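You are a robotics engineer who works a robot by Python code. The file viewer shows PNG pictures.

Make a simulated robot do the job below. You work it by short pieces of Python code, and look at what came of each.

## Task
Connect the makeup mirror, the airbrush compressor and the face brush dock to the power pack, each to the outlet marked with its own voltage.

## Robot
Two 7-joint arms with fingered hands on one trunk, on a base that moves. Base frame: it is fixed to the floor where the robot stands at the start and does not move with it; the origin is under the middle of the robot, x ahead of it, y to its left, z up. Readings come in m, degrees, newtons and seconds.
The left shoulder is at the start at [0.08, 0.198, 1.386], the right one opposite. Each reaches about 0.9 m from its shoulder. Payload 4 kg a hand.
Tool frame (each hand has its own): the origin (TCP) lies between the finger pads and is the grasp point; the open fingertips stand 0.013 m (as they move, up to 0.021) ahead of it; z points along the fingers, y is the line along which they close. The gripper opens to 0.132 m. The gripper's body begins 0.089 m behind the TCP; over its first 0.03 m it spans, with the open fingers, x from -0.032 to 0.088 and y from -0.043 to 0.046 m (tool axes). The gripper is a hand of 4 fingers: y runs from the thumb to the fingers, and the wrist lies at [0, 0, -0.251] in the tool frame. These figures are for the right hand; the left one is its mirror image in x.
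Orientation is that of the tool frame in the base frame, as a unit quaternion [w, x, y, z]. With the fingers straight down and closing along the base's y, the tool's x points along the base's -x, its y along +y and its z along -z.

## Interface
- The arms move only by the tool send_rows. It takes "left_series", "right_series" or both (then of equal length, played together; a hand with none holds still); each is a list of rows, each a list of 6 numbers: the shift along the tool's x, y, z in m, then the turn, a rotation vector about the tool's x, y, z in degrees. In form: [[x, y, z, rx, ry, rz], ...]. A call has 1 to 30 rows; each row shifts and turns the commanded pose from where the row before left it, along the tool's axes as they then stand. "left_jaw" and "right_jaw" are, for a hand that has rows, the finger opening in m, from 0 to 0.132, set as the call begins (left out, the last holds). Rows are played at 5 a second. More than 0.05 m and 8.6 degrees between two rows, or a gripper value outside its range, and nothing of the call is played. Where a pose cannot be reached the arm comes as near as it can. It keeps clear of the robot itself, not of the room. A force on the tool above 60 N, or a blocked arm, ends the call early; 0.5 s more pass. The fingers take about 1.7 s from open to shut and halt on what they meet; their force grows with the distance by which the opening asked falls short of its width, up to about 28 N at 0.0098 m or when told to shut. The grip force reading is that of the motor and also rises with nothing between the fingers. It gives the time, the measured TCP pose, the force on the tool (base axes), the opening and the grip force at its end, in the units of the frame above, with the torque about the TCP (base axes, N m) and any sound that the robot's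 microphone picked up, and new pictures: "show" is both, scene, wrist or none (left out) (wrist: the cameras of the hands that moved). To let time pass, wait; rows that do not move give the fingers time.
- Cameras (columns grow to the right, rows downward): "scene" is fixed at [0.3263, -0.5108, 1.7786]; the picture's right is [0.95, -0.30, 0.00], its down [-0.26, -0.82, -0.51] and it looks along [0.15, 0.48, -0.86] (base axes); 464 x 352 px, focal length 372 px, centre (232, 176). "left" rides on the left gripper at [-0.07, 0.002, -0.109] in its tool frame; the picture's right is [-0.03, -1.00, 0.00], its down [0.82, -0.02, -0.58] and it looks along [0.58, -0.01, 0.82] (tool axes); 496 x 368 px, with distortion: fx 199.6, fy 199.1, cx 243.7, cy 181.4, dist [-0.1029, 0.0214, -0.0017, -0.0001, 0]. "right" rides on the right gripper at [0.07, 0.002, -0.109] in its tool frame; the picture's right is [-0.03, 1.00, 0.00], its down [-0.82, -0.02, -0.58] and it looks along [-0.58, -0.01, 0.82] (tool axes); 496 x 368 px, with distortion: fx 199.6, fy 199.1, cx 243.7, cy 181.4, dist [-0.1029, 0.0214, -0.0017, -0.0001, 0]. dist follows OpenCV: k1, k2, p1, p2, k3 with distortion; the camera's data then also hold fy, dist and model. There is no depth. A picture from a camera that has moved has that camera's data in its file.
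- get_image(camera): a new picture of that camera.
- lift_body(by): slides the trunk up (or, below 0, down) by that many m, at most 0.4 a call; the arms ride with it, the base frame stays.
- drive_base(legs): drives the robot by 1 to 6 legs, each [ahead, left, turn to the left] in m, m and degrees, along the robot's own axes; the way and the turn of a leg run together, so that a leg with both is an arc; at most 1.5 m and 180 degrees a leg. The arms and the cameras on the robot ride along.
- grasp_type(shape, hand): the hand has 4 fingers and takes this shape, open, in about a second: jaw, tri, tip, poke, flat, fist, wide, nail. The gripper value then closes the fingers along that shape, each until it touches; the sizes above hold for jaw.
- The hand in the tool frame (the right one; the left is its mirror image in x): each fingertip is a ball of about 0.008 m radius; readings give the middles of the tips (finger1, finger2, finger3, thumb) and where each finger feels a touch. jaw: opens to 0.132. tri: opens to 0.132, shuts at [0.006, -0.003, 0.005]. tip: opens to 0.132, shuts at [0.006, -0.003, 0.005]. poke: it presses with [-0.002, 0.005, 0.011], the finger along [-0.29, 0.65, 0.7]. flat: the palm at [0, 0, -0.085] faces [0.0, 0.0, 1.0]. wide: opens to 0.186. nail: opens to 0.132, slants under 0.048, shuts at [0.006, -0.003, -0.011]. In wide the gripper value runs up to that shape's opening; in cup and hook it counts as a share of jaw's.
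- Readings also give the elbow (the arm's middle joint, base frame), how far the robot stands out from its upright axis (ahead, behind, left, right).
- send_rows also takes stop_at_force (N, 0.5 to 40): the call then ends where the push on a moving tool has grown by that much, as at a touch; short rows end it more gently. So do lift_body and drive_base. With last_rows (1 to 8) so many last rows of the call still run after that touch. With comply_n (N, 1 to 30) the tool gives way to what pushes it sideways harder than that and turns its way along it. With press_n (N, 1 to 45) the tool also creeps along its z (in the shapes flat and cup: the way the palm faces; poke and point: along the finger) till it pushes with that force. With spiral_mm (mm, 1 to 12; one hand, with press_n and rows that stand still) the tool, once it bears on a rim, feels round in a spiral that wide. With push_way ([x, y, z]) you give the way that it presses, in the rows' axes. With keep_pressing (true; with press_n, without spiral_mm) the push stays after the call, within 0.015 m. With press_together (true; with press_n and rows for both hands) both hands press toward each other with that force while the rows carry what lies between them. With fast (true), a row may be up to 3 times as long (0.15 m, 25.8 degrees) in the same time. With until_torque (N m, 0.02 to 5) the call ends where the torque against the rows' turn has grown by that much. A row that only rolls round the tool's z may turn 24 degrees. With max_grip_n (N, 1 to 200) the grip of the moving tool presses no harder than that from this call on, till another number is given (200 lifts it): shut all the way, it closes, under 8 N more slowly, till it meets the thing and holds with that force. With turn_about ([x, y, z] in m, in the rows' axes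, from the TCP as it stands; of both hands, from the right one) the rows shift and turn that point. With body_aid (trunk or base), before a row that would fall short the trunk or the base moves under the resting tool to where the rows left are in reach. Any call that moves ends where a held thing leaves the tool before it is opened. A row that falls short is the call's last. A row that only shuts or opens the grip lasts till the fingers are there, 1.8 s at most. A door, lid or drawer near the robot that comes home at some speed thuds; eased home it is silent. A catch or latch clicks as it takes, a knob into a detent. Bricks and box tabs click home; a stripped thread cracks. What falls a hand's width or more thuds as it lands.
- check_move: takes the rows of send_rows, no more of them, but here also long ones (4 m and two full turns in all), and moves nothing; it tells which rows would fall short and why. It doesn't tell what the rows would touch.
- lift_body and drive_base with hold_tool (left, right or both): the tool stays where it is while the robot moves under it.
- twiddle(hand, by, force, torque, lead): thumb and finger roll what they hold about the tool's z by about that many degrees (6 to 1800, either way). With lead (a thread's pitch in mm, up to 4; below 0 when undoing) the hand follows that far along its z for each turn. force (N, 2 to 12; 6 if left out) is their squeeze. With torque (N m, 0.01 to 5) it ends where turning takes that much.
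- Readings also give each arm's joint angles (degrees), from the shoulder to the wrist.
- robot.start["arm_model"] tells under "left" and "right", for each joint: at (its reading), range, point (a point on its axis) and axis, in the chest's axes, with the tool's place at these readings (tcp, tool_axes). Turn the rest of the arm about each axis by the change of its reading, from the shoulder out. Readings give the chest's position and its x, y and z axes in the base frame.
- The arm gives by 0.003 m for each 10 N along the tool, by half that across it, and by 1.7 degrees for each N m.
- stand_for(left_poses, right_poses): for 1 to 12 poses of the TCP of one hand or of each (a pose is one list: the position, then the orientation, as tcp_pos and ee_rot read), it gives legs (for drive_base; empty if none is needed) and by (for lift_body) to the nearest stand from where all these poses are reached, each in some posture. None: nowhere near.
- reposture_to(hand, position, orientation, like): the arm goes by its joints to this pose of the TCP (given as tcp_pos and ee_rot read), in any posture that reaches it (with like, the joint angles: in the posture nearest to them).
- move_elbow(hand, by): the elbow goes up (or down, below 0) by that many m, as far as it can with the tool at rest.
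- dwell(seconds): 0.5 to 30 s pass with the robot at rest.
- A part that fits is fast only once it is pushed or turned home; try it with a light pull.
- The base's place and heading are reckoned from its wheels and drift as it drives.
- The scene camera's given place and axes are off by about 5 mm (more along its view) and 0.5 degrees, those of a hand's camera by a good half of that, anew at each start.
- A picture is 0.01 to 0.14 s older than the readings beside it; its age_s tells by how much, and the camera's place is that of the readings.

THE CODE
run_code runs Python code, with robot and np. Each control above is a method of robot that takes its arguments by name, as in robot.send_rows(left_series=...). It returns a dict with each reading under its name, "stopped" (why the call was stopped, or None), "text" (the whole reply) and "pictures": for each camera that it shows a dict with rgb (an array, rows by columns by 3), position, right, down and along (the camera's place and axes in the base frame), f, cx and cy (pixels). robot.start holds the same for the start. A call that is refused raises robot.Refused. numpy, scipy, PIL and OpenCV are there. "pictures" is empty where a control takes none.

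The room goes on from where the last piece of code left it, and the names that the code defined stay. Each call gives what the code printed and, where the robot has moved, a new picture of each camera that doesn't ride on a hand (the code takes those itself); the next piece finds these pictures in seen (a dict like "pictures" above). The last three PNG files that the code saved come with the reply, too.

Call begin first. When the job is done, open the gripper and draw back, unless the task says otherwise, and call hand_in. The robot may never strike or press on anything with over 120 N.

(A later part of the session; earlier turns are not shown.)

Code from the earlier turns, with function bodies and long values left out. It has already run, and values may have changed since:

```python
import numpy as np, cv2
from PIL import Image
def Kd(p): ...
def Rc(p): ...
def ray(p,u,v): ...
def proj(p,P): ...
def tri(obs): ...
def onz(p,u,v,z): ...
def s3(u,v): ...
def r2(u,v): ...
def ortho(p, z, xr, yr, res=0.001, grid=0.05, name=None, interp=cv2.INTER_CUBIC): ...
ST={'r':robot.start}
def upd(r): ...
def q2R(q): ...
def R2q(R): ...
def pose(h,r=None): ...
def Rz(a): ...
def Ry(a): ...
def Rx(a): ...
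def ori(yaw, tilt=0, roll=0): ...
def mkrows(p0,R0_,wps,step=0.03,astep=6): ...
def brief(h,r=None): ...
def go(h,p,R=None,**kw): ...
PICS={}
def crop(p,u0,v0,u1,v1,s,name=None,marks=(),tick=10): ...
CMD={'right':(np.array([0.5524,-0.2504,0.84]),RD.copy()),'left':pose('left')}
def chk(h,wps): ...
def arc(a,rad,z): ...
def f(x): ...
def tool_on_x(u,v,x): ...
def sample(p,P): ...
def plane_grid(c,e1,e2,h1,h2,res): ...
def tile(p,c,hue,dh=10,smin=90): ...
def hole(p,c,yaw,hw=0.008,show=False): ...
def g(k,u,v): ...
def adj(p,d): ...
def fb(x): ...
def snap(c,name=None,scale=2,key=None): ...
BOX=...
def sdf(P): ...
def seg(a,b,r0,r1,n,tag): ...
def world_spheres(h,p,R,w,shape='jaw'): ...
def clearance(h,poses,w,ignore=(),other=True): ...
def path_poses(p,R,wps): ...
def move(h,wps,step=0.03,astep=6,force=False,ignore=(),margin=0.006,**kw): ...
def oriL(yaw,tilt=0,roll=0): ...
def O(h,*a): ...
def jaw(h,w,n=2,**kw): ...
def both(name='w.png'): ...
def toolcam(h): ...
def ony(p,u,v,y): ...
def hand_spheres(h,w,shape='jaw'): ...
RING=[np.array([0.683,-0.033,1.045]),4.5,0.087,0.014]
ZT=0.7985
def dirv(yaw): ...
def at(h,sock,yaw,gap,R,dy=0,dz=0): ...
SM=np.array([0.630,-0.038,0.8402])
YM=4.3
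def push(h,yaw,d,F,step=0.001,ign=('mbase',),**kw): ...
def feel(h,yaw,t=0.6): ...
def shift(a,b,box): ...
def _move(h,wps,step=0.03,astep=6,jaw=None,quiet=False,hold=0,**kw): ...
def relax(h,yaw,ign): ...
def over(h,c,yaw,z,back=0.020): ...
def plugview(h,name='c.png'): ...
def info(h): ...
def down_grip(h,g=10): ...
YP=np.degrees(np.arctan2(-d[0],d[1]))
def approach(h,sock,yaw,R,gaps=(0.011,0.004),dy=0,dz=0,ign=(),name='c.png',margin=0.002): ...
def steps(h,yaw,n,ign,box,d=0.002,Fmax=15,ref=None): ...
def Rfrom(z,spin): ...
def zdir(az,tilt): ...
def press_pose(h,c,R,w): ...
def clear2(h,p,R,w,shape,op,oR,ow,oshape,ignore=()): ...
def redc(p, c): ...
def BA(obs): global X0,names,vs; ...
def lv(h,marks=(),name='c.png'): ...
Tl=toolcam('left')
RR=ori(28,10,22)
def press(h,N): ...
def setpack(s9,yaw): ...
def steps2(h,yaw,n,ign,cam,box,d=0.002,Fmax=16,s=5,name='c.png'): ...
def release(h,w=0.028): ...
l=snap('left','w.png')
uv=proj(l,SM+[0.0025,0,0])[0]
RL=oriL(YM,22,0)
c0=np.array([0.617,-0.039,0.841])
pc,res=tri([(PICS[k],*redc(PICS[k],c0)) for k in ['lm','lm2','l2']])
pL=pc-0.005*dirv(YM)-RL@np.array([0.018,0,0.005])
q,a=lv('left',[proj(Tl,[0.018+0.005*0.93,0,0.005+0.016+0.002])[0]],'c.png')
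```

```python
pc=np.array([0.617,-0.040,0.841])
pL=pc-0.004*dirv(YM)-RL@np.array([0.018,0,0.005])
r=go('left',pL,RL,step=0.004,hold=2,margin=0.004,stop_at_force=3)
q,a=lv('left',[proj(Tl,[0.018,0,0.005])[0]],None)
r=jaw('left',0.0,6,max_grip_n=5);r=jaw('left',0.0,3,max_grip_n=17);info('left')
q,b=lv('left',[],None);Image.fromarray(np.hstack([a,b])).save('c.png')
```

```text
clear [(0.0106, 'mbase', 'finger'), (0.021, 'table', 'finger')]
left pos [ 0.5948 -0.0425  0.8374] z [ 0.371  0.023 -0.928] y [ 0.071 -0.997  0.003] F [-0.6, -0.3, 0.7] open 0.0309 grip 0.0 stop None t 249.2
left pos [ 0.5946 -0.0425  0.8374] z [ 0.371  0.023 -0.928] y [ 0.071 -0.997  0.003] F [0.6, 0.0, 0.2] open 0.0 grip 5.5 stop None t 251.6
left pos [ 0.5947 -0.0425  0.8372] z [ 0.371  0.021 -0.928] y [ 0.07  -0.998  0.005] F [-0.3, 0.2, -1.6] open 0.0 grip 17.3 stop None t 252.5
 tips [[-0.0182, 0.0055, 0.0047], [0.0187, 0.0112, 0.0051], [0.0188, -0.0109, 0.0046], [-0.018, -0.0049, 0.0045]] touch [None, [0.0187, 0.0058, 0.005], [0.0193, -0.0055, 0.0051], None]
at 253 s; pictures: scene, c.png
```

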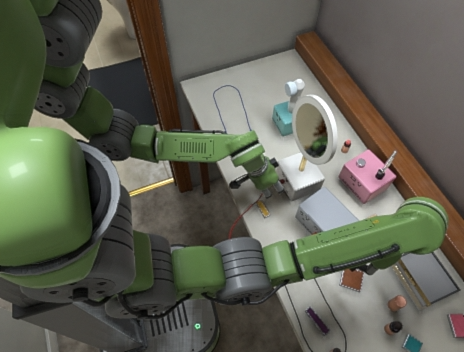

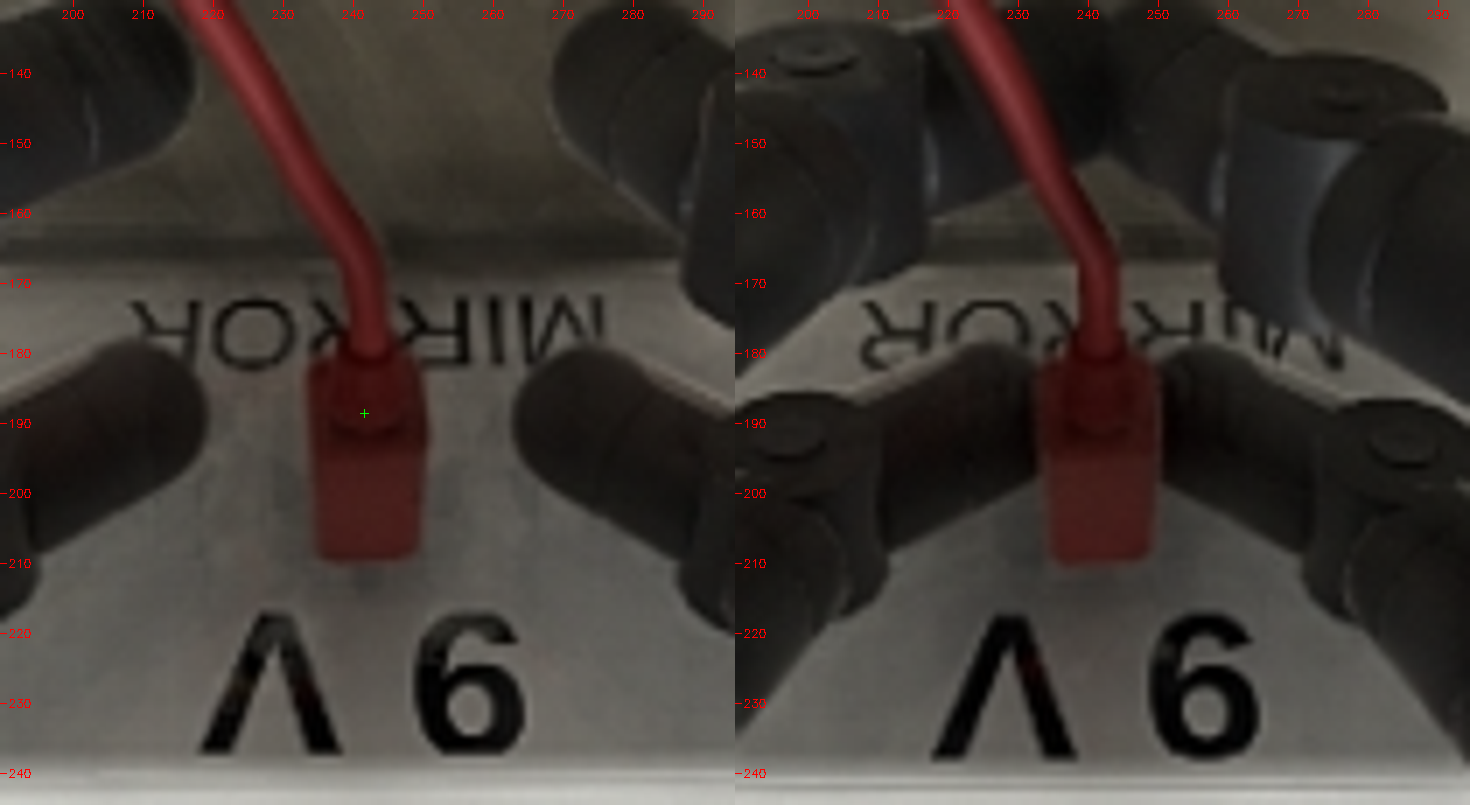

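```python
q0=snap('left');s0=snap('scene');p0=pose('left')[0]
for i in range(8):
    r=go('left',CMD['left'][0]+0.0015*dirv(YM),step=0.001,ignore=('mbase',),margin=-0.03,quiet=True,hold=3,force=True)
    F=np.array(r['left_mean force'])@Rz(YM);q=snap('left');s1=snap('scene')
    ms=shift(s0,s1,(312,110,338,165))
    print(i,F.round(1),((pose('left')[0]-p0)@Rz(YM)*1000).round(1),'label',shift(q0,q,(216,215,268,240)),'plug',shift(q0,q,(232,200,252,212)),'mirror',ms,[l for l in r['text'].split('\n') if 'heard' in l])
    if F[0]<-13 or ms[0]>=0.5:break
q,b=lv('left')
```

```text
0 [-2.   0.6 -0.9] [ 0.2 -0.1  0.1] label (0.0, -0.25, 0.99) plug (0.0, -0.25, 0.98) mirror (0.0, 0.0, 1.0) []
1 [-5.6 -0.5 -0.3] [ 2.3  0.4 -0.3] label (0.0, 0.25, 0.99) plug (0.0, 0.0, 0.98) mirror (0.0, 0.0, 1.0) []
2 [-7.6 -1.  -0.8] [ 2.8  0.9 -0.7] label (-0.75, 0.5, 0.98) plug (-0.5, 0.0, 0.95) mirror (0.0, 0.0, 1.0) []
3 [-10.4  -1.2  -0. ] [ 4.  -0.1 -2. ] label (-0.5, 0.75, 0.98) plug (-0.5, 0.25, 0.95) mirror (0.0, 0.0, 1.0) []
!! off by [-0.003  -0.0014 -0.0039] 0.5
4 [-11.9  -1.    0.6] [ 4.3 -0.3 -2.2] label (-0.25, 0.75, 0.97) plug (-0.5, 0.25, 0.93) mirror (0.0, 0.0, 1.0) []
5 [-8.3 -0.6  0.1] [ 7.6 -1.  -0.4] label (0.0, -0.5, 0.98) plug (-0.25, -0.25, 0.93) mirror (1.5, -0.5, 0.99) []
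at 259 s; pictures: scene, c.png
```

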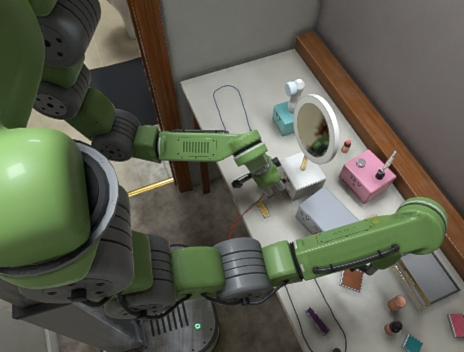

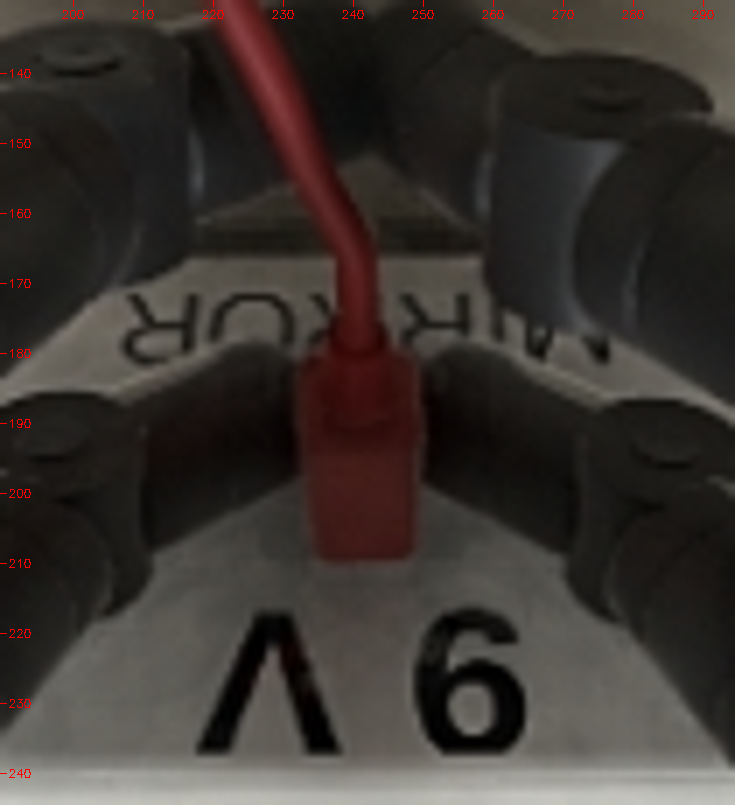

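```python
BOX['mbase'][0]=(0.6865,-0.033,0.8395);RING[0]=np.array([0.6885,-0.033,1.045])
def pushlog(h,yaw,d,n,ign,lab,plug,sbox,Fmax,ref=None):
    q0=ref or snap(h);s0=snap('scene');p0=pose(h)[0]
    for i in range(n):
        r=go(h,CMD[h][0]+d*dirv(yaw),step=0.001,ignore=ign,margin=-0.03,quiet=True,hold=3,force=True)
        F=np.array(r[h+'_mean force'])@Rz(yaw);q=snap(h);s1=snap('scene')
        ms=shift(s0,s1,sbox) if sbox else (0,0,1);hd=[l for l in r['text'].split('\n') if 'heard' in l]
        print(i,F.round(1),((pose(h)[0]-p0)@Rz(yaw)*1000).round(1),'label',shift(q0,q,lab),'plug',shift(q0,q,plug),'dev',ms,hd)
        if -np.sign(d)*F[0]>Fmax or (abs(ms[0])>=0.5 and ms[2]>0.9) or hd or r['stopped']:break
    return q
qs=snap('left')
q=pushlog('left',YM,-0.0015,9,('mbase',),(216,215,268,240),(232,200,252,212),(312,110,338,165),6,qs)
q,b=lv('left')
```

```text
0 [-4.1 -1.  -0.6] [-0.3  0.1  0.2] label (-0.25, 0.0, 0.99) plug (-0.25, 0.0, 0.99) dev (0.0, 0.0, 1.0) []
1 [-1.6 -0.6 -1.4] [-0.5  0.1  0.3] label (0.0, -0.25, 0.99) plug (0.0, 0.0, 0.99) dev (0.0, 0.0, 1.0) []
2 [ 1.9 -0.9 -1.3] [-0.9  1.4  1.4] label (-0.25, 0.0, 0.99) plug (-0.25, 0.25, 0.96) dev (0.0, 0.0, 1.0) []
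3 [ 4.9 -0.  -0.2] [-1.1  1.3  1.3] label (0.0, 0.0, 0.99) plug (0.0, 0.5, 0.93) dev (0.0, 0.0, 1.0) []
4 [ 7.8 -0.7  0.1] [-2.5  1.8  1.4] label (-0.5, -0.5, 0.97) plug (-0.5, 0.0, 0.97) dev (0.0, 0.0, 1.0) []
at 265 s; pictures: scene, c.png
```

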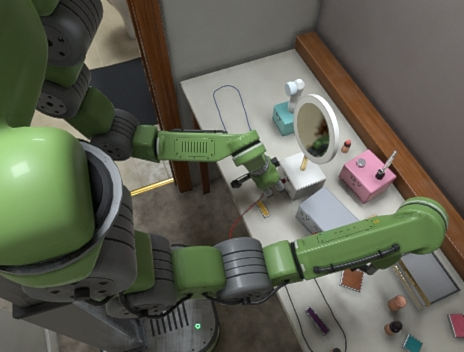

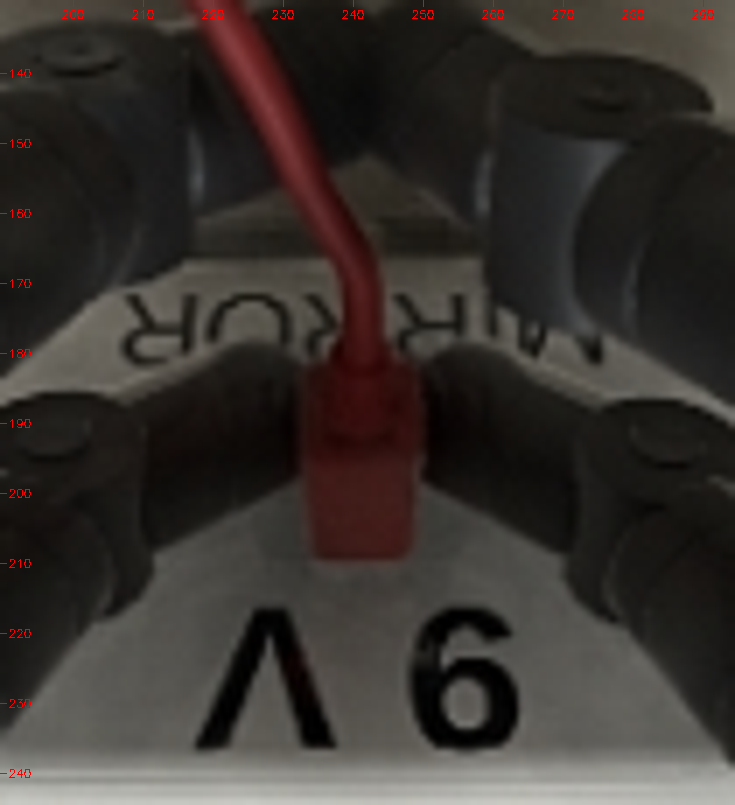

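```python
q=pushlog('left',YM,0.0015,9,('mbase',),(216,215,268,240),(232,200,252,212),(312,110,338,165),7.5,qs)
relax('left',YM,('mbase',));release('left')
CMD['left']=(pose('left')[0],RL)
r=go('left',CMD['left'][0]-0.03*RL[:,2]-0.005*dirv(YM),step=0.008,ignore=('mbase',),margin=-0.01)
r=jaw('left',0.06,3)
r=move('left',[((0.55,0.03,0.90),oriL(-30,10)),((0.58,0.085,0.88),oriL(-86,10)),((0.622,0.085,0.86),oriL(-86,15))],hold=2,margin=0.008)
l=snap('left','w.png',key='lg');uv=proj(l,SM+[0.005,0,0])[0];print(uv,l['position']);crop(l,int(uv[0])-45,int(uv[1])-30,int(uv[0])+25,int(uv[1])+30,14,'c.png');
```

```text
0 [4.4 0.4 0. ] [ 0.3 -0.5 -0.4] label (0.0, 0.0, 0.99) plug (0.0, 0.0, 0.98) dev (0.0, 0.0, 1.0) []
1 [ 0.2 -1.5 -0.3] [-0.3 -0.1 -0.4] label (-1.0, 0.0, 0.99) plug (-0.5, 0.0, 0.97) dev (0.0, 0.0, 1.0) []
2 [-2.4 -1.  -0.5] [ 0.   0.  -0.9] label (-1.0, 0.75, 0.98) plug (-0.75, 0.25, 0.94) dev (0.0, 0.0, 1.0) []
3 [-4.8 -1.1 -0.2] [ 0.4 -0.  -0.5] label (-0.75, 0.75, 0.99) plug (-0.5, 0.25, 0.93) dev (0.0, 0.0, 1.0) []
4 [-7.8  0.2 -0.2] [ 2.  -1.1 -2.5] label (-0.25, 1.5, 0.99) plug (0.0, 0.75, 0.96) dev (0.0, 0.0, 1.0) []
mean F [-7.51 -0.11  0.03] M [0.0, -0.01, -0.01] pos [0.6019, -0.0422, 0.8358]
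mean F [-2.42  0.1  -0.44] M [0.0, 0.02, 0.02] pos [0.6007, -0.0429, 0.8371]
mean F [-0.8   0.26 -0.61] M [-0.01, 0.02, 0.0] pos [0.6005, -0.0429, 0.8373]
 grip 10.0 [-1.4, -0.5, 0.1] None
 grip 7.1 [-1.1, -0.6, -0.6] None
 grip 4.0 [-0.4, 0.2, 0.6] None
 grip 2.3 [-0.1, 0.4, 0.8] None
left pos [ 0.6013 -0.0427  0.8376] z [ 0.371  0.023 -0.928] y [ 0.071 -0.997  0.003] F [0.1, 0.8, 0.3] open 0.0132 grip 0.0 stop None t 278.4
left pos [ 0.6013 -0.0427  0.8376] z [ 0.371  0.023 -0.928] y [ 0.071 -0.997  0.003] F [0.1, -0.5, 0.1] open 0.0271 grip 0.0 stop None t 279.6
  clear [(0.0195, 'mbase', 'prox'), (0.0267, 'table', 'finger')]
left pos [ 0.5862 -0.0431  0.8658] z [ 0.373  0.021 -0.928] y [ 0.068 -0.998  0.005] F [-0.3, 0.4, -0.3] open 0.0271 grip 0.2 stop None t 281.0
left pos [ 0.586  -0.0428  0.8657] z [ 0.371  0.023 -0.928] y [ 0.071 -0.997  0.003] F [0.3, 0.4, 0.7] open 0.0593 grip 0.1 stop None t 282.4
  clear [(0.0183, 'dock', 'finger'), (0.0236, 'mbase', 'finger')]
left pos [0.6215 0.0861 0.8598] z [ 0.016 -0.262 -0.965] y [-0.998 -0.07   0.002] F [0.3, 0.3, 0.5] open 0.0593 grip 0.1 stop None t 287.1
[243.2586 228.5481] [0.6159 0.1804 0.9471]
at 287 s; pictures: scene, w.png, c.png
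```

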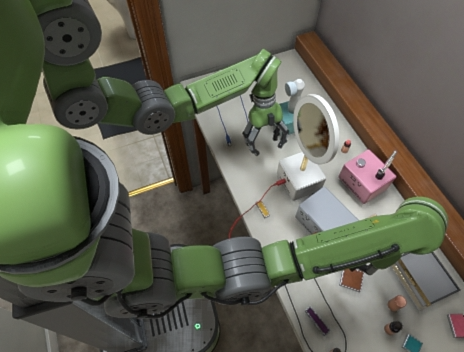

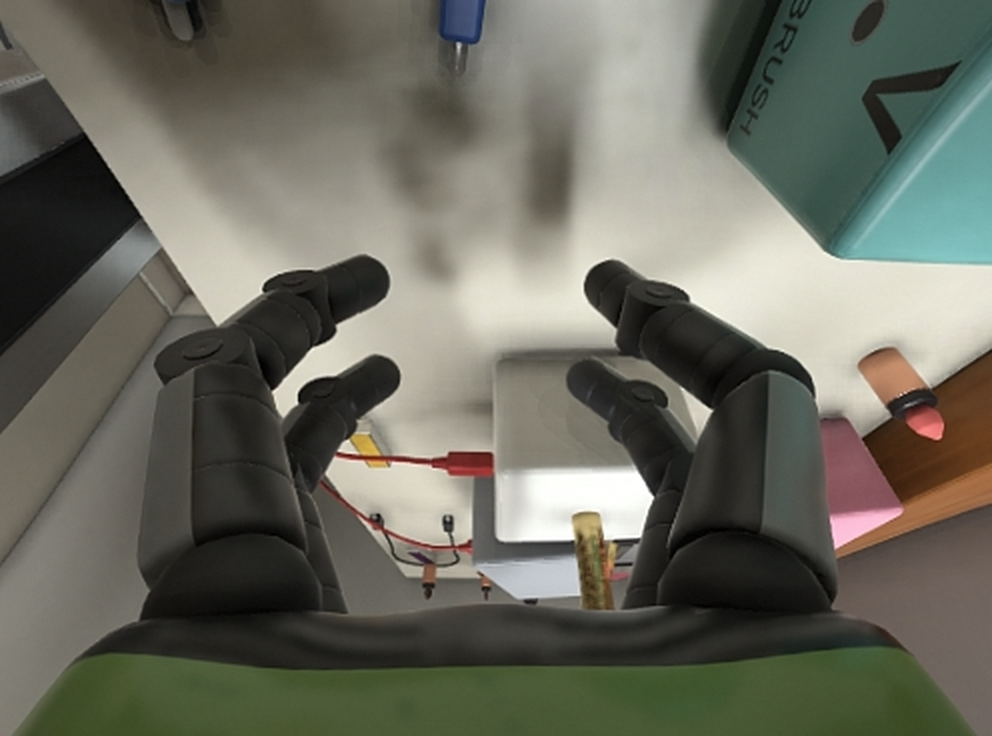

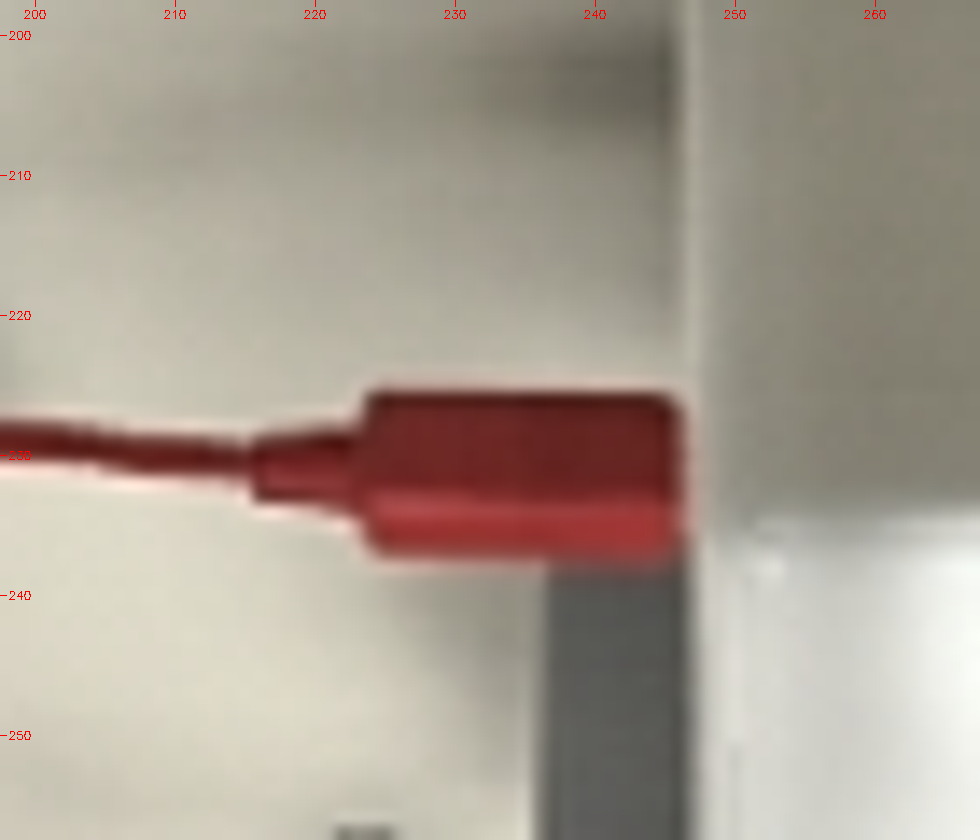

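```python
ims=[]
for dx in (-0.005,-0.006):
    r=go('left',CMD['left'][0]+[dx,0,0],hold=2,quiet=True);l=snap('left');uv=proj(l,SM+[0.005,0,0])[0];print(l['position'])
    ims.append(crop(l,int(uv[0])-25,int(uv[1])-35,int(uv[0])+20,int(uv[1])+35,14))
Image.fromarray(np.hstack(ims)).save('c.png')
```

```text
[0.6096 0.181  0.9465]
[0.6032 0.1796 0.9464]
at 289 s; pictures: scene, c.png
```

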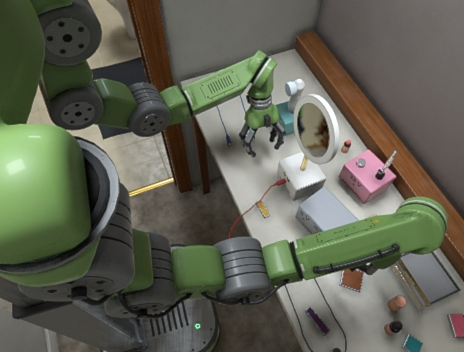

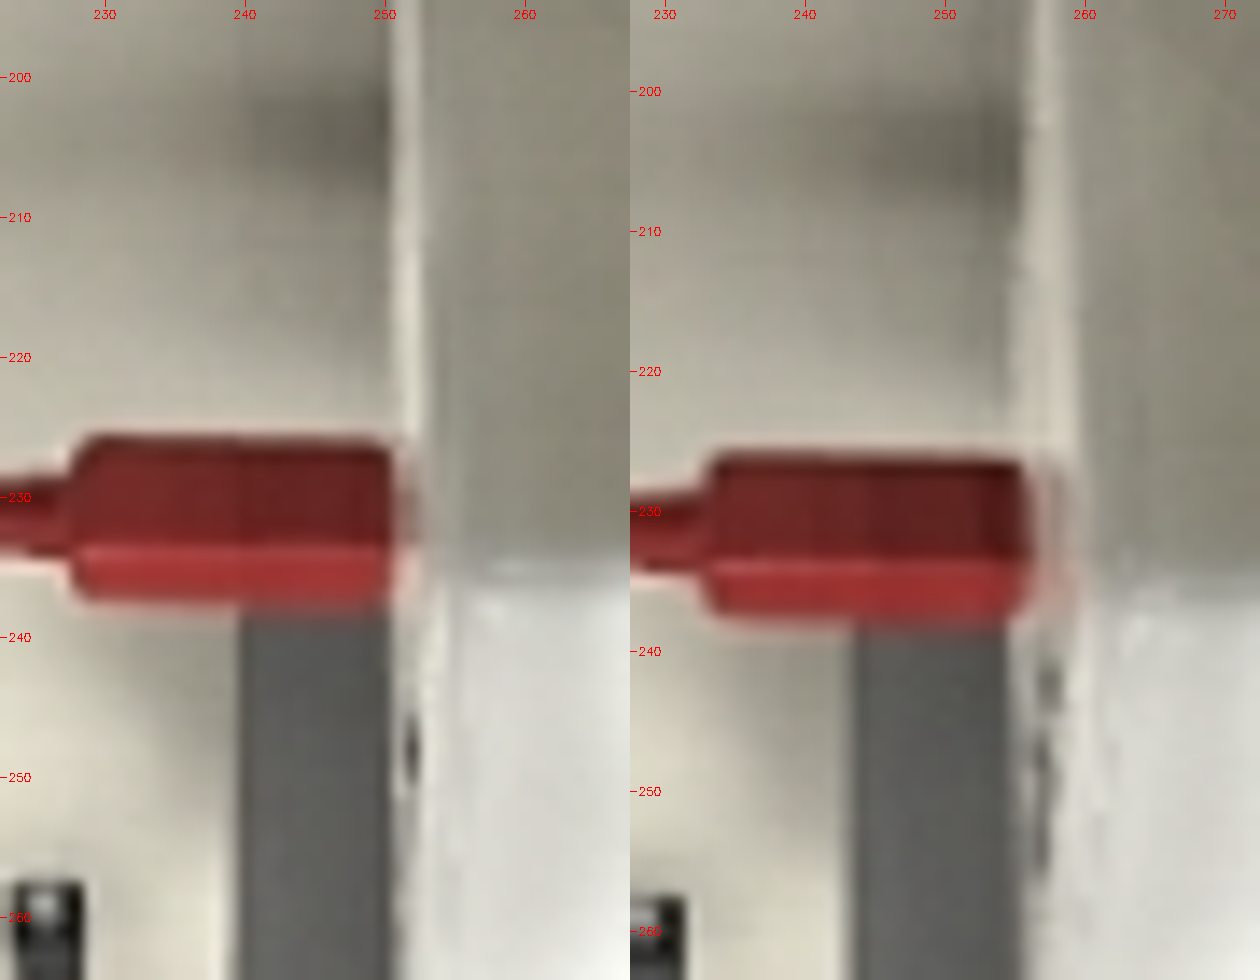

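```python
r=move('left',[((0.55,0.085,0.92),oriL(-70,10))])
r=go('right',(0.60,-0.36,0.97),ori(50))
r=upd(robot.grasp_type(shape='nail',hand='right'));r=jaw('right',0.024,6,max_grip_n=10)
r=go('right',(0.535,-0.30,0.90),ori(91))
r=go('right',over('right',(0.531,-0.279),91,0.85),step=0.015,hold=2)
q=snap('right','w.png',key='k1');ortho(q,ZT+0.0113,(0.48,0.66),(-0.36,-0.2),0.0002,grid=0.01,name='o.png');print(r['right_joint angles'])
```

```text
clear [(0.0358, 'dock', 'finger'), (0.0465, 'mbase', 'finger')]
left pos [0.5506 0.0834 0.9191] z [ 0.066 -0.163 -0.984] y [-0.94  -0.342 -0.006] F [-0.7, 0.4, 0.5] open 0.0595 grip 0.0 stop None t 289.7
  clear [(0.0719, 'pack', 'finger'), (0.1212, 'palette', 'finger')]
right pos [ 0.5989 -0.3615  0.9702] z [-0.007  0.001 -1.   ] y [-0.768  0.641  0.006] F [-0.2, -0.1, 0.0] open 0.0001 grip 5.2 stop None t 291.5
right pos [ 0.5986 -0.3613  0.9704] z [-0.005 -0.003 -1.   ] y [-0.767  0.642  0.003] F [0.2, -0.7, 0.4] open 0.0237 grip 0.1 stop None t 295.9
  clear [(0.0761, 'pack', 'finger'), (0.1045, 'table', 'finger')]
right pos [ 0.532  -0.3002  0.9009] z [-0.007 -0.002 -1.   ] y [-1.    -0.025  0.007] F [0.0, 0.4, 0.1] open 0.0237 grip 0.1 stop None t 297.6
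  clear [(0.0545, 'table', 'finger'), (0.0668, 'pack', 'finger')]
right pos [ 0.5292 -0.3002  0.8511] z [-0.008 -0.    -1.   ] y [-1.    -0.02   0.008] F [0.3, -0.6, -1.5] open 0.0237 grip 0.1 stop None t 298.9
[-3.5, -28.0, 48.1, 78.1, 137.8, 122.3, -40.2]
at 299 s; pictures: scene, w.png, o.png
```

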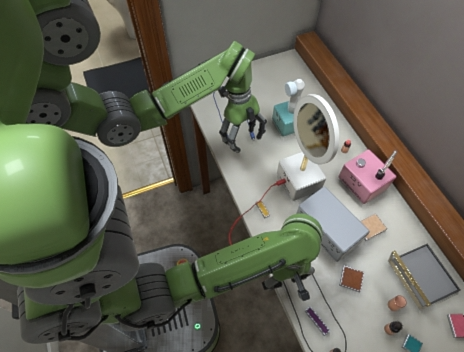

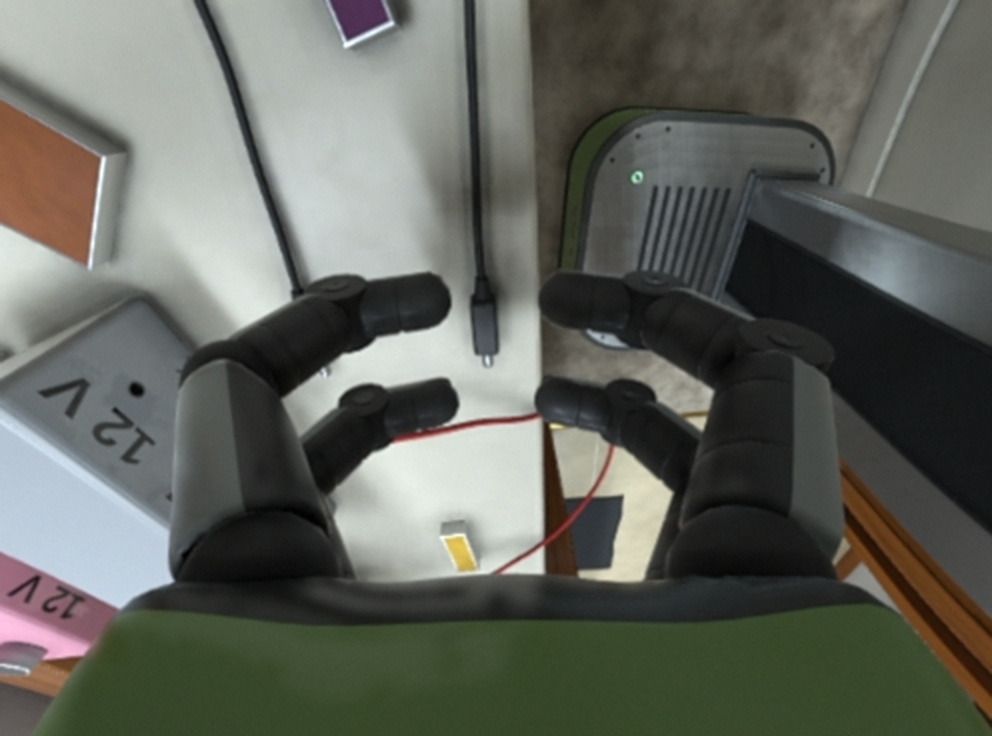

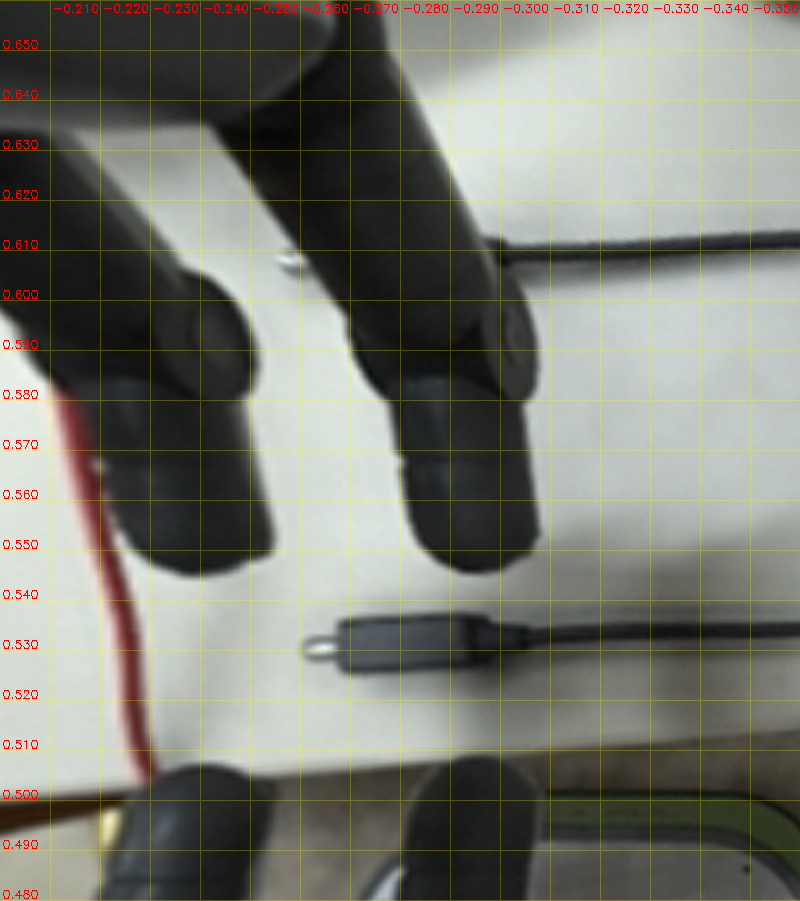

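```python
r=go('right',over('right',(0.5325,-0.281),92.5,0.812,back=0.021),ori(92.5),step=0.01,hold=2)
q,_=plugview('right')
```

```text
clear [(0.0165, 'table', 'finger'), (0.0663, 'pack', 'finger')]
right pos [ 0.5306 -0.3016  0.8128] z [-0.009  0.005 -1.   ] y [-0.999 -0.041  0.008] F [-0.3, -0.6, -0.6] open 0.0237 grip 0.0 stop None t 300.2
at 300 s; pictures: scene, c.png
```

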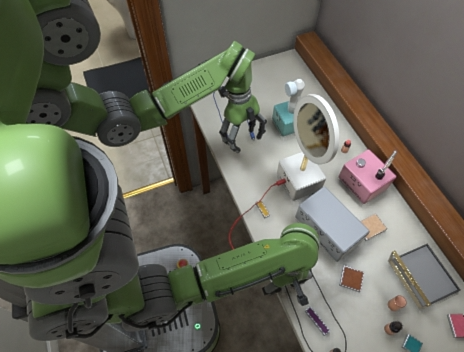

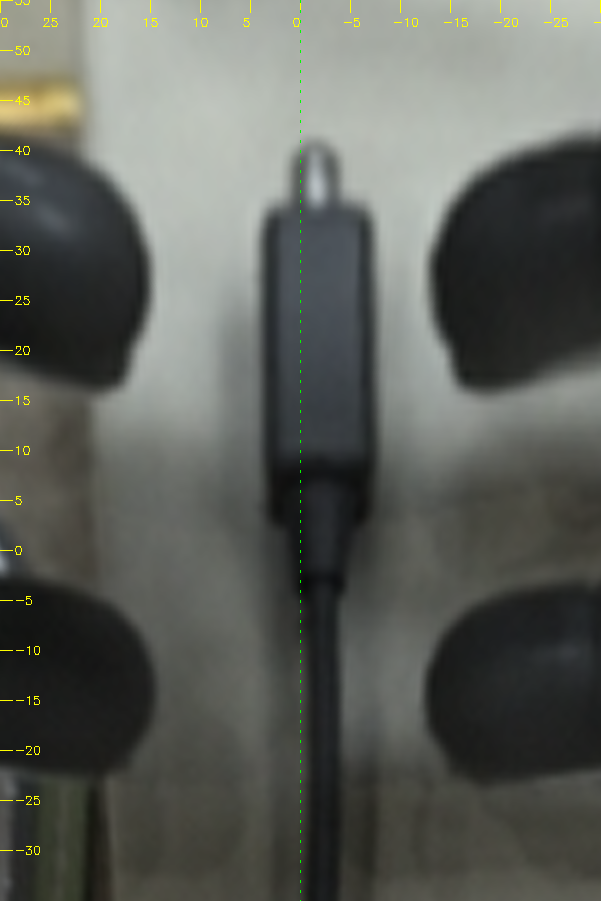

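```python
r=go('right',CMD['right'][0]-0.0023*dirv(92.5+90),ori(93),hold=1)
r=down_grip('right')
r=go('right',CMD['right'][0]+[0,-0.004,0.03],step=0.008,ignore=('table',),margin=0,hold=1)
r=jaw('right',0.0,3,max_grip_n=16);info('right')
q=snap('right');crop(q,180,110,320,240,6,'c.png')
r=jaw('left',0.11,3)
r=move('left',[((0.54,-0.10,0.93),oriL(-82,28))],hold=2,margin=0.015)
l=snap('left','w.png');print(r['left_joint angles'])
```

```text
clear [(0.0165, 'table', 'finger'), (0.064, 'pack', 'finger')]
right pos [ 0.5343 -0.3025  0.8126] z [-0.004  0.004 -1.   ] y [-0.998 -0.055  0.004] F [0.5, -0.2, 0.5] open 0.0237 grip 0.0 stop None t 300.8
  clear [(0.0015, 'table', 'prox'), (0.064, 'pack', 'finger')]
right pos [ 0.5336 -0.303   0.7975] z [-0.002  0.004 -1.   ] y [-0.998 -0.055  0.001] F [0.2, 0.3, 1.2] open 0.0238 grip 0.0 stop stopped in row 10 (right hand): the force on the tool changed by as much as was asked; the commanded pose now lies on the row's line, as far along as the tool got t 303.3
right pos [ 0.5326 -0.3018  0.7977] z [-0.004  0.004 -1.   ] y [-0.998 -0.055  0.004] F [-0.9, -0.8, -1.1] open 0.0022 grip 10.2 stop None t 305.3
 tips [[0.0181, 0.0051, -0.0117], [-0.0173, 0.0114, -0.0123], [-0.0174, -0.0117, -0.011], [0.0192, -0.0085, -0.0119]] touch [None, [-0.0204, 0.0058, -0.0104], [-0.0172, -0.0068, -0.0092], None]
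  clear [(0.0187, 'table', 'prox'), (0.0644, 'pack', 'finger')]
right pos [ 0.5316 -0.3056  0.827 ] z [-0.002  0.004 -1.   ] y [-0.998 -0.055  0.001] F [0.4, -1.0, 0.3] open 0.002 grip 9.4 stop None t 306.7
right pos [ 0.5316 -0.3055  0.8269] z [-0.004  0.004 -1.   ] y [-0.998 -0.055  0.004] F [0.3, -0.3, 0.1] open 0.0008 grip 16.6 stop None t 307.6
 tips [[0.018, 0.004, -0.0119], [-0.0177, 0.0113, -0.011], [-0.0174, -0.0117, -0.011], [0.0192, -0.0085, -0.0119]] touch [None, [-0.0204, 0.0055, -0.0083], [-0.0175, -0.0065, -0.007], None]
left pos [0.551  0.0858 0.9179] z [ 0.06  -0.164 -0.985] y [-0.939 -0.343 -0.001] F [-0.4, -0.4, 0.6] open 0.1094 grip 0.0 stop None t 309.2
  clear [(0.036, 'mbase', 'finger'), (0.0503, 'ring', 'finger')]
left pos [ 0.5411 -0.0995  0.9304] z [ 0.067 -0.467 -0.882] y [-0.99  -0.139 -0.002] F [-0.9, 1.2, 0.1] open 0.1094 grip 0.2 stop None t 311.1
[-10.5, -26.4, 46.6, 89.8, 164.4, 122.7, -16.8]
at 311 s; pictures: scene, c.png, w.png
```

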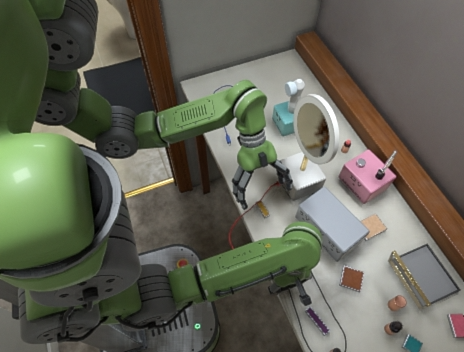

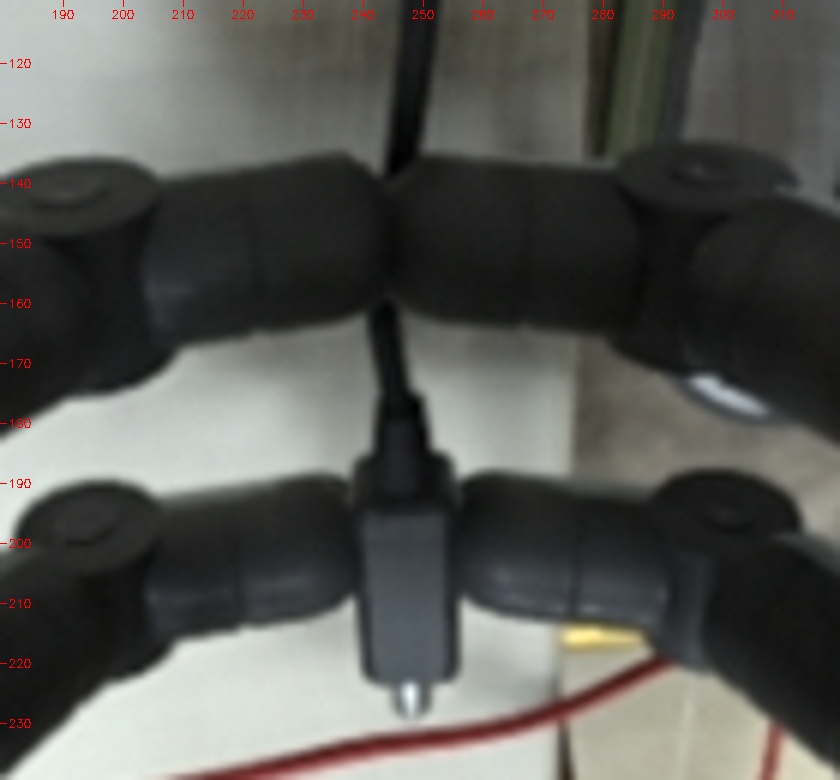

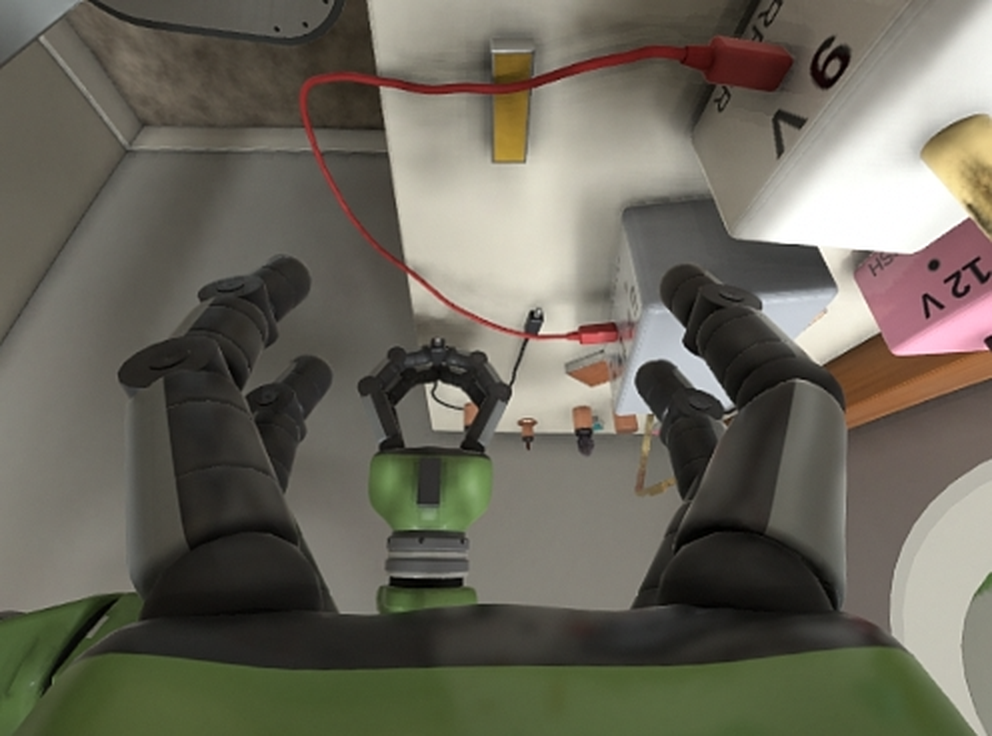

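```python
from scipy.optimize import minimize
from scipy.interpolate import splprep,splev
def elastica(L,ell=0.04,n=30):
    # clamp horizontal at the hand, free to slide on the floor: find height with zero moment at touchdown
    ds=L/n
    def shape(Rr):
        th=0;k=0;x=0;z=0;out=[]
        for i in range(n*10):
            s=(i+.5)*ds/10;k+=(Rr-s)/ell**3*np.cos(th)*ds/10;th+=k*ds/10;x+=np.cos(th)*ds/10;z+=np.sin(th)*ds/10;out.append((x,z,th))
        return np.array(out)
    lo,hi=0,0.06
    for _ in range(50):
        m=(lo+hi)/2;o=shape(m)
        if o[:,2].max()>np.pi/2 or (o[-1,2]>0 and o[:,2].min()>=0):hi=m
        else:lo=m
    o=shape(lo);i=o[:,2].argmax();return o[-1,0],o[-1,1],o[i,0]
EL={L:elastica(L) for L in np.arange(0.08,0.40,0.04)}
for L,v in EL.items():print(round(L,2),np.round(v,3))
cp=np.array([(0.532,-0.303),(0.533,-0.35),(0.533,-0.40),(0.531,-0.44),(0.535,-0.472),(0.55,-0.497),(0.575,-0.511),(0.60,-0.511),(0.618,-0.495),(0.628,-0.465),(0.622,-0.41),(0.617,-0.35),(0.613,-0.297)])
tck,_=splprep(cp.T,s=1e-5);uu=np.linspace(0,1,500);CP=np.array(splev(uu,tck)).T;sl=np.r_[0,np.cumsum(np.linalg.norm(np.diff(CP,axis=0),axis=1))];print('len',sl[-1])
Ls=np.array(list(EL));V=np.array(list(EL.values()))
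for L in np.arange(0.12,0.39,0.02):
    i=np.searchsorted(sl,L);P=CP[i];T_=CP[i+3]-CP[i-3];T_/=np.linalg.norm(T_)
    d,hh,db=[np.interp(L,Ls,V[:,j]) for j in range(3)]
    print(round(L,2),'lift-off',P.round(3),'hang line',(P-db*T_).round(3),'top offset',round(d-db,3),'z',round(ZT+hh-0.006,3))
```

```text
0.08 [0.079 0.009 0.053]
0.12 [0.11  0.04  0.074]
0.16 [0.119 0.09  0.082]
0.2 [0.115 0.138 0.082]
0.24 [0.11  0.181 0.081]
0.28 [0.106 0.222 0.081]
0.32 [0.104 0.263 0.08 ]
0.36 [0.102 0.304 0.08 ]
len 0.47971724962920304
0.12 lift-off [ 0.531 -0.423] hang line [ 0.539 -0.349] top offset 0.036 z 0.832
0.14 lift-off [ 0.53  -0.443] hang line [ 0.526 -0.365] top offset 0.037 z 0.857
0.16 lift-off [ 0.533 -0.462] hang line [ 0.513 -0.383] top offset 0.037 z 0.882
0.18 lift-off [ 0.54  -0.481] hang line [ 0.503 -0.408] top offset 0.035 z 0.906
0.2 lift-off [ 0.551 -0.498] hang line [ 0.495 -0.438] top offset 0.033 z 0.93
0.22 lift-off [ 0.567 -0.509] hang line [ 0.492 -0.479] top offset 0.031 z 0.952
0.24 lift-off [ 0.588 -0.512] hang line [ 0.507 -0.519] top offset 0.029 z 0.973
0.26 lift-off [ 0.606 -0.506] hang line [ 0.535 -0.544] top offset 0.027 z 0.994
0.28 lift-off [ 0.621 -0.493] hang line [ 0.58  -0.563] top offset 0.026 z 1.015
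0.3 lift-off [ 0.627 -0.473] hang line [ 0.616 -0.553] top offset 0.024 z 1.035
0.32 lift-off [ 0.628 -0.454] hang line [ 0.63  -0.534] top offset 0.023 z 1.056
0.34 lift-off [ 0.626 -0.434] hang line [ 0.636 -0.514] top offset 0.023 z 1.076
0.36 lift-off [ 0.623 -0.415] hang line [ 0.637 -0.494] top offset 0.022 z 1.096
0.38 lift-off [ 0.62  -0.394] hang line [ 0.633 -0.474] top offset 0.022 z 1.096
at 311 s; pictures: none, as the robot has not moved
```

```python
r=move('right',[((0.528,-0.325,0.857),ori(90)),((0.52,-0.348,0.882),None),((0.508,-0.405,0.93),None),((0.503,-0.448,0.952),ori(80))],step=0.008,astep=3,hold=2)
r=move('left',[((0.565,-0.25,0.92),oriL(-82,15))],hold=2,margin=0.012)
def watch():
    l=snap('left');uv=proj(l,(0.584,-0.47,0.82))[0];u,v=int(uv[0]),int(uv[1])
    s=snap('scene');q=snap('right')
    a=crop(l,u-65,max(v-75,0),u+65,max(v-75,0)+115,7)
    b=cv2.resize(q['rgb'],None,fx=805/368,fy=805/368,interpolation=cv2.INTER_CUBIC)[:805]
    Image.fromarray(np.hstack([a,b[:,100:-100]])).save('c.png');return l,q
l,q=watch()
```

```text
clear [(0.0395, 'table', 'finger'), (0.0689, 'pack', 'finger')]
right pos [ 0.5017 -0.4501  0.9515] z [-0.013 -0.003 -1.   ] y [-0.985  0.173  0.012] F [0.3, 0.0, -1.1] open 0.0007 grip 16.0 stop None t 317.0
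  clear [(0.03, 'pack', 'finger'), (0.0431, 'mbase', 'finger')]
left pos [ 0.5645 -0.2508  0.9197] z [ 0.036 -0.252 -0.967] y [-0.99  -0.138 -0.001] F [0.2, 0.0, 0.4] open 0.1094 grip 0.1 stop None t 318.9
at 319 s; pictures: scene, c.png
```

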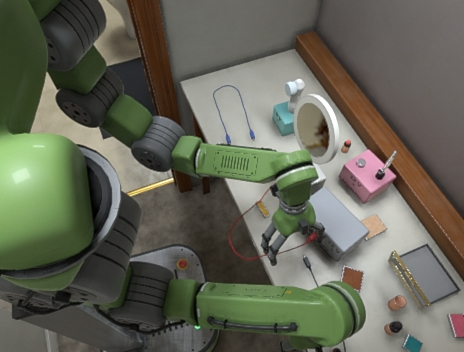

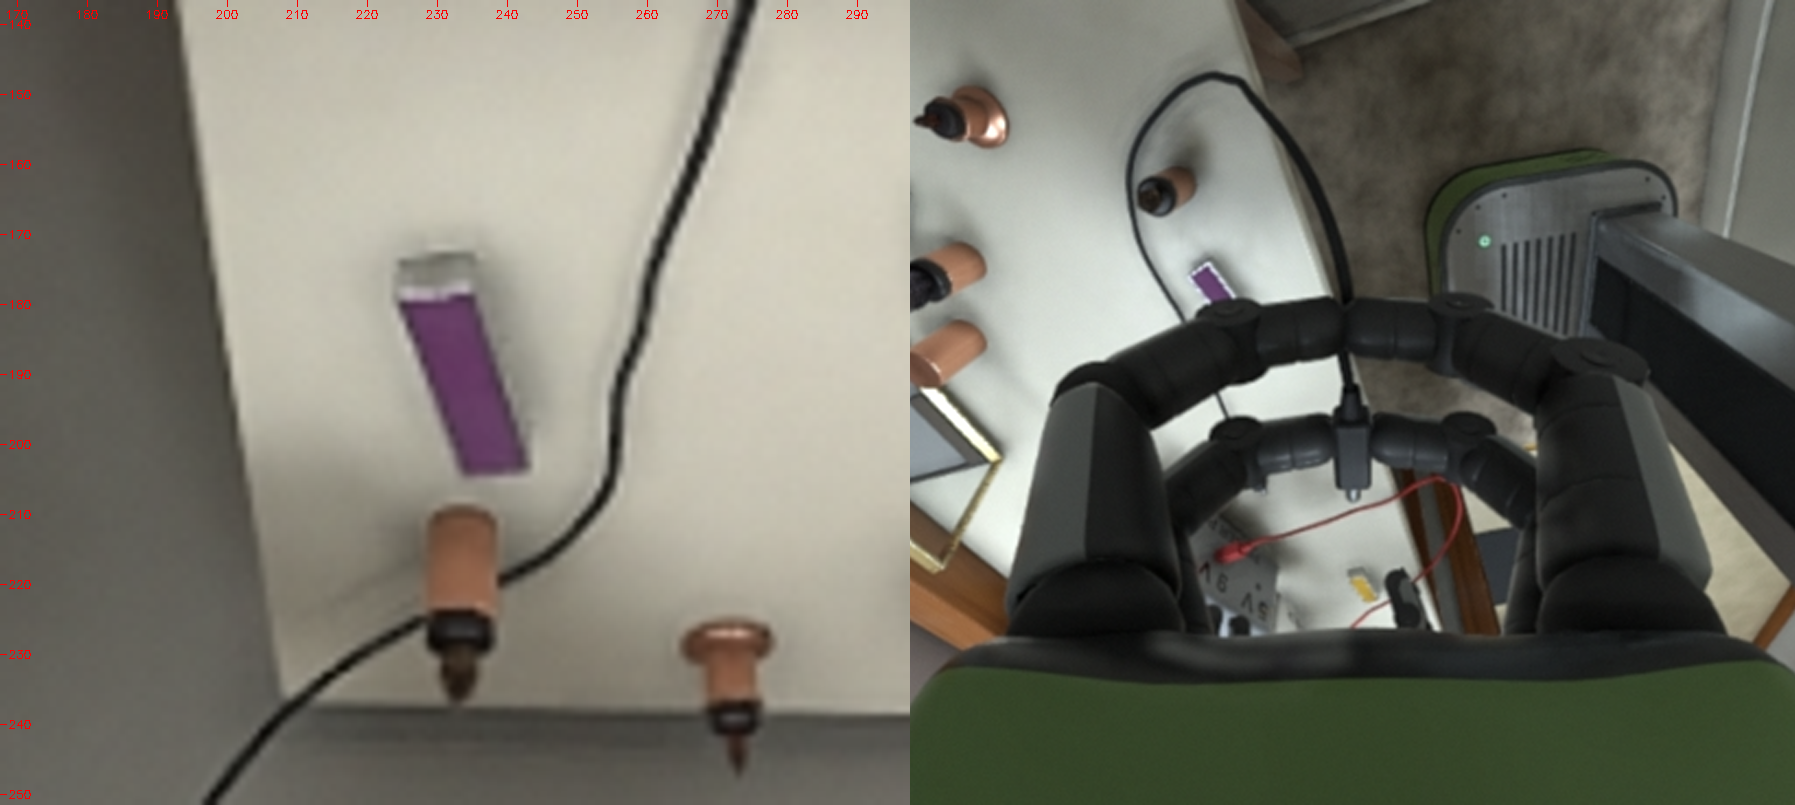

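```python
r=move('right',[((0.515,-0.48,0.978),ori(72)),((0.545,-0.505,1.003),ori(65))],step=0.007,astep=2,hold=2)
l,q=watch()
```

```text
clear [(0.0493, 'wallR', 'cam'), (0.0946, 'kabuki', 'finger')]
right pos [ 0.5434 -0.5063  1.0001] z [-0.006  0.001 -1.   ] y [-0.907  0.421  0.006] F [0.4, 0.1, 0.5] open 0.0006 grip 16.1 stop None t 322.8
at 323 s; pictures: scene, c.png
```

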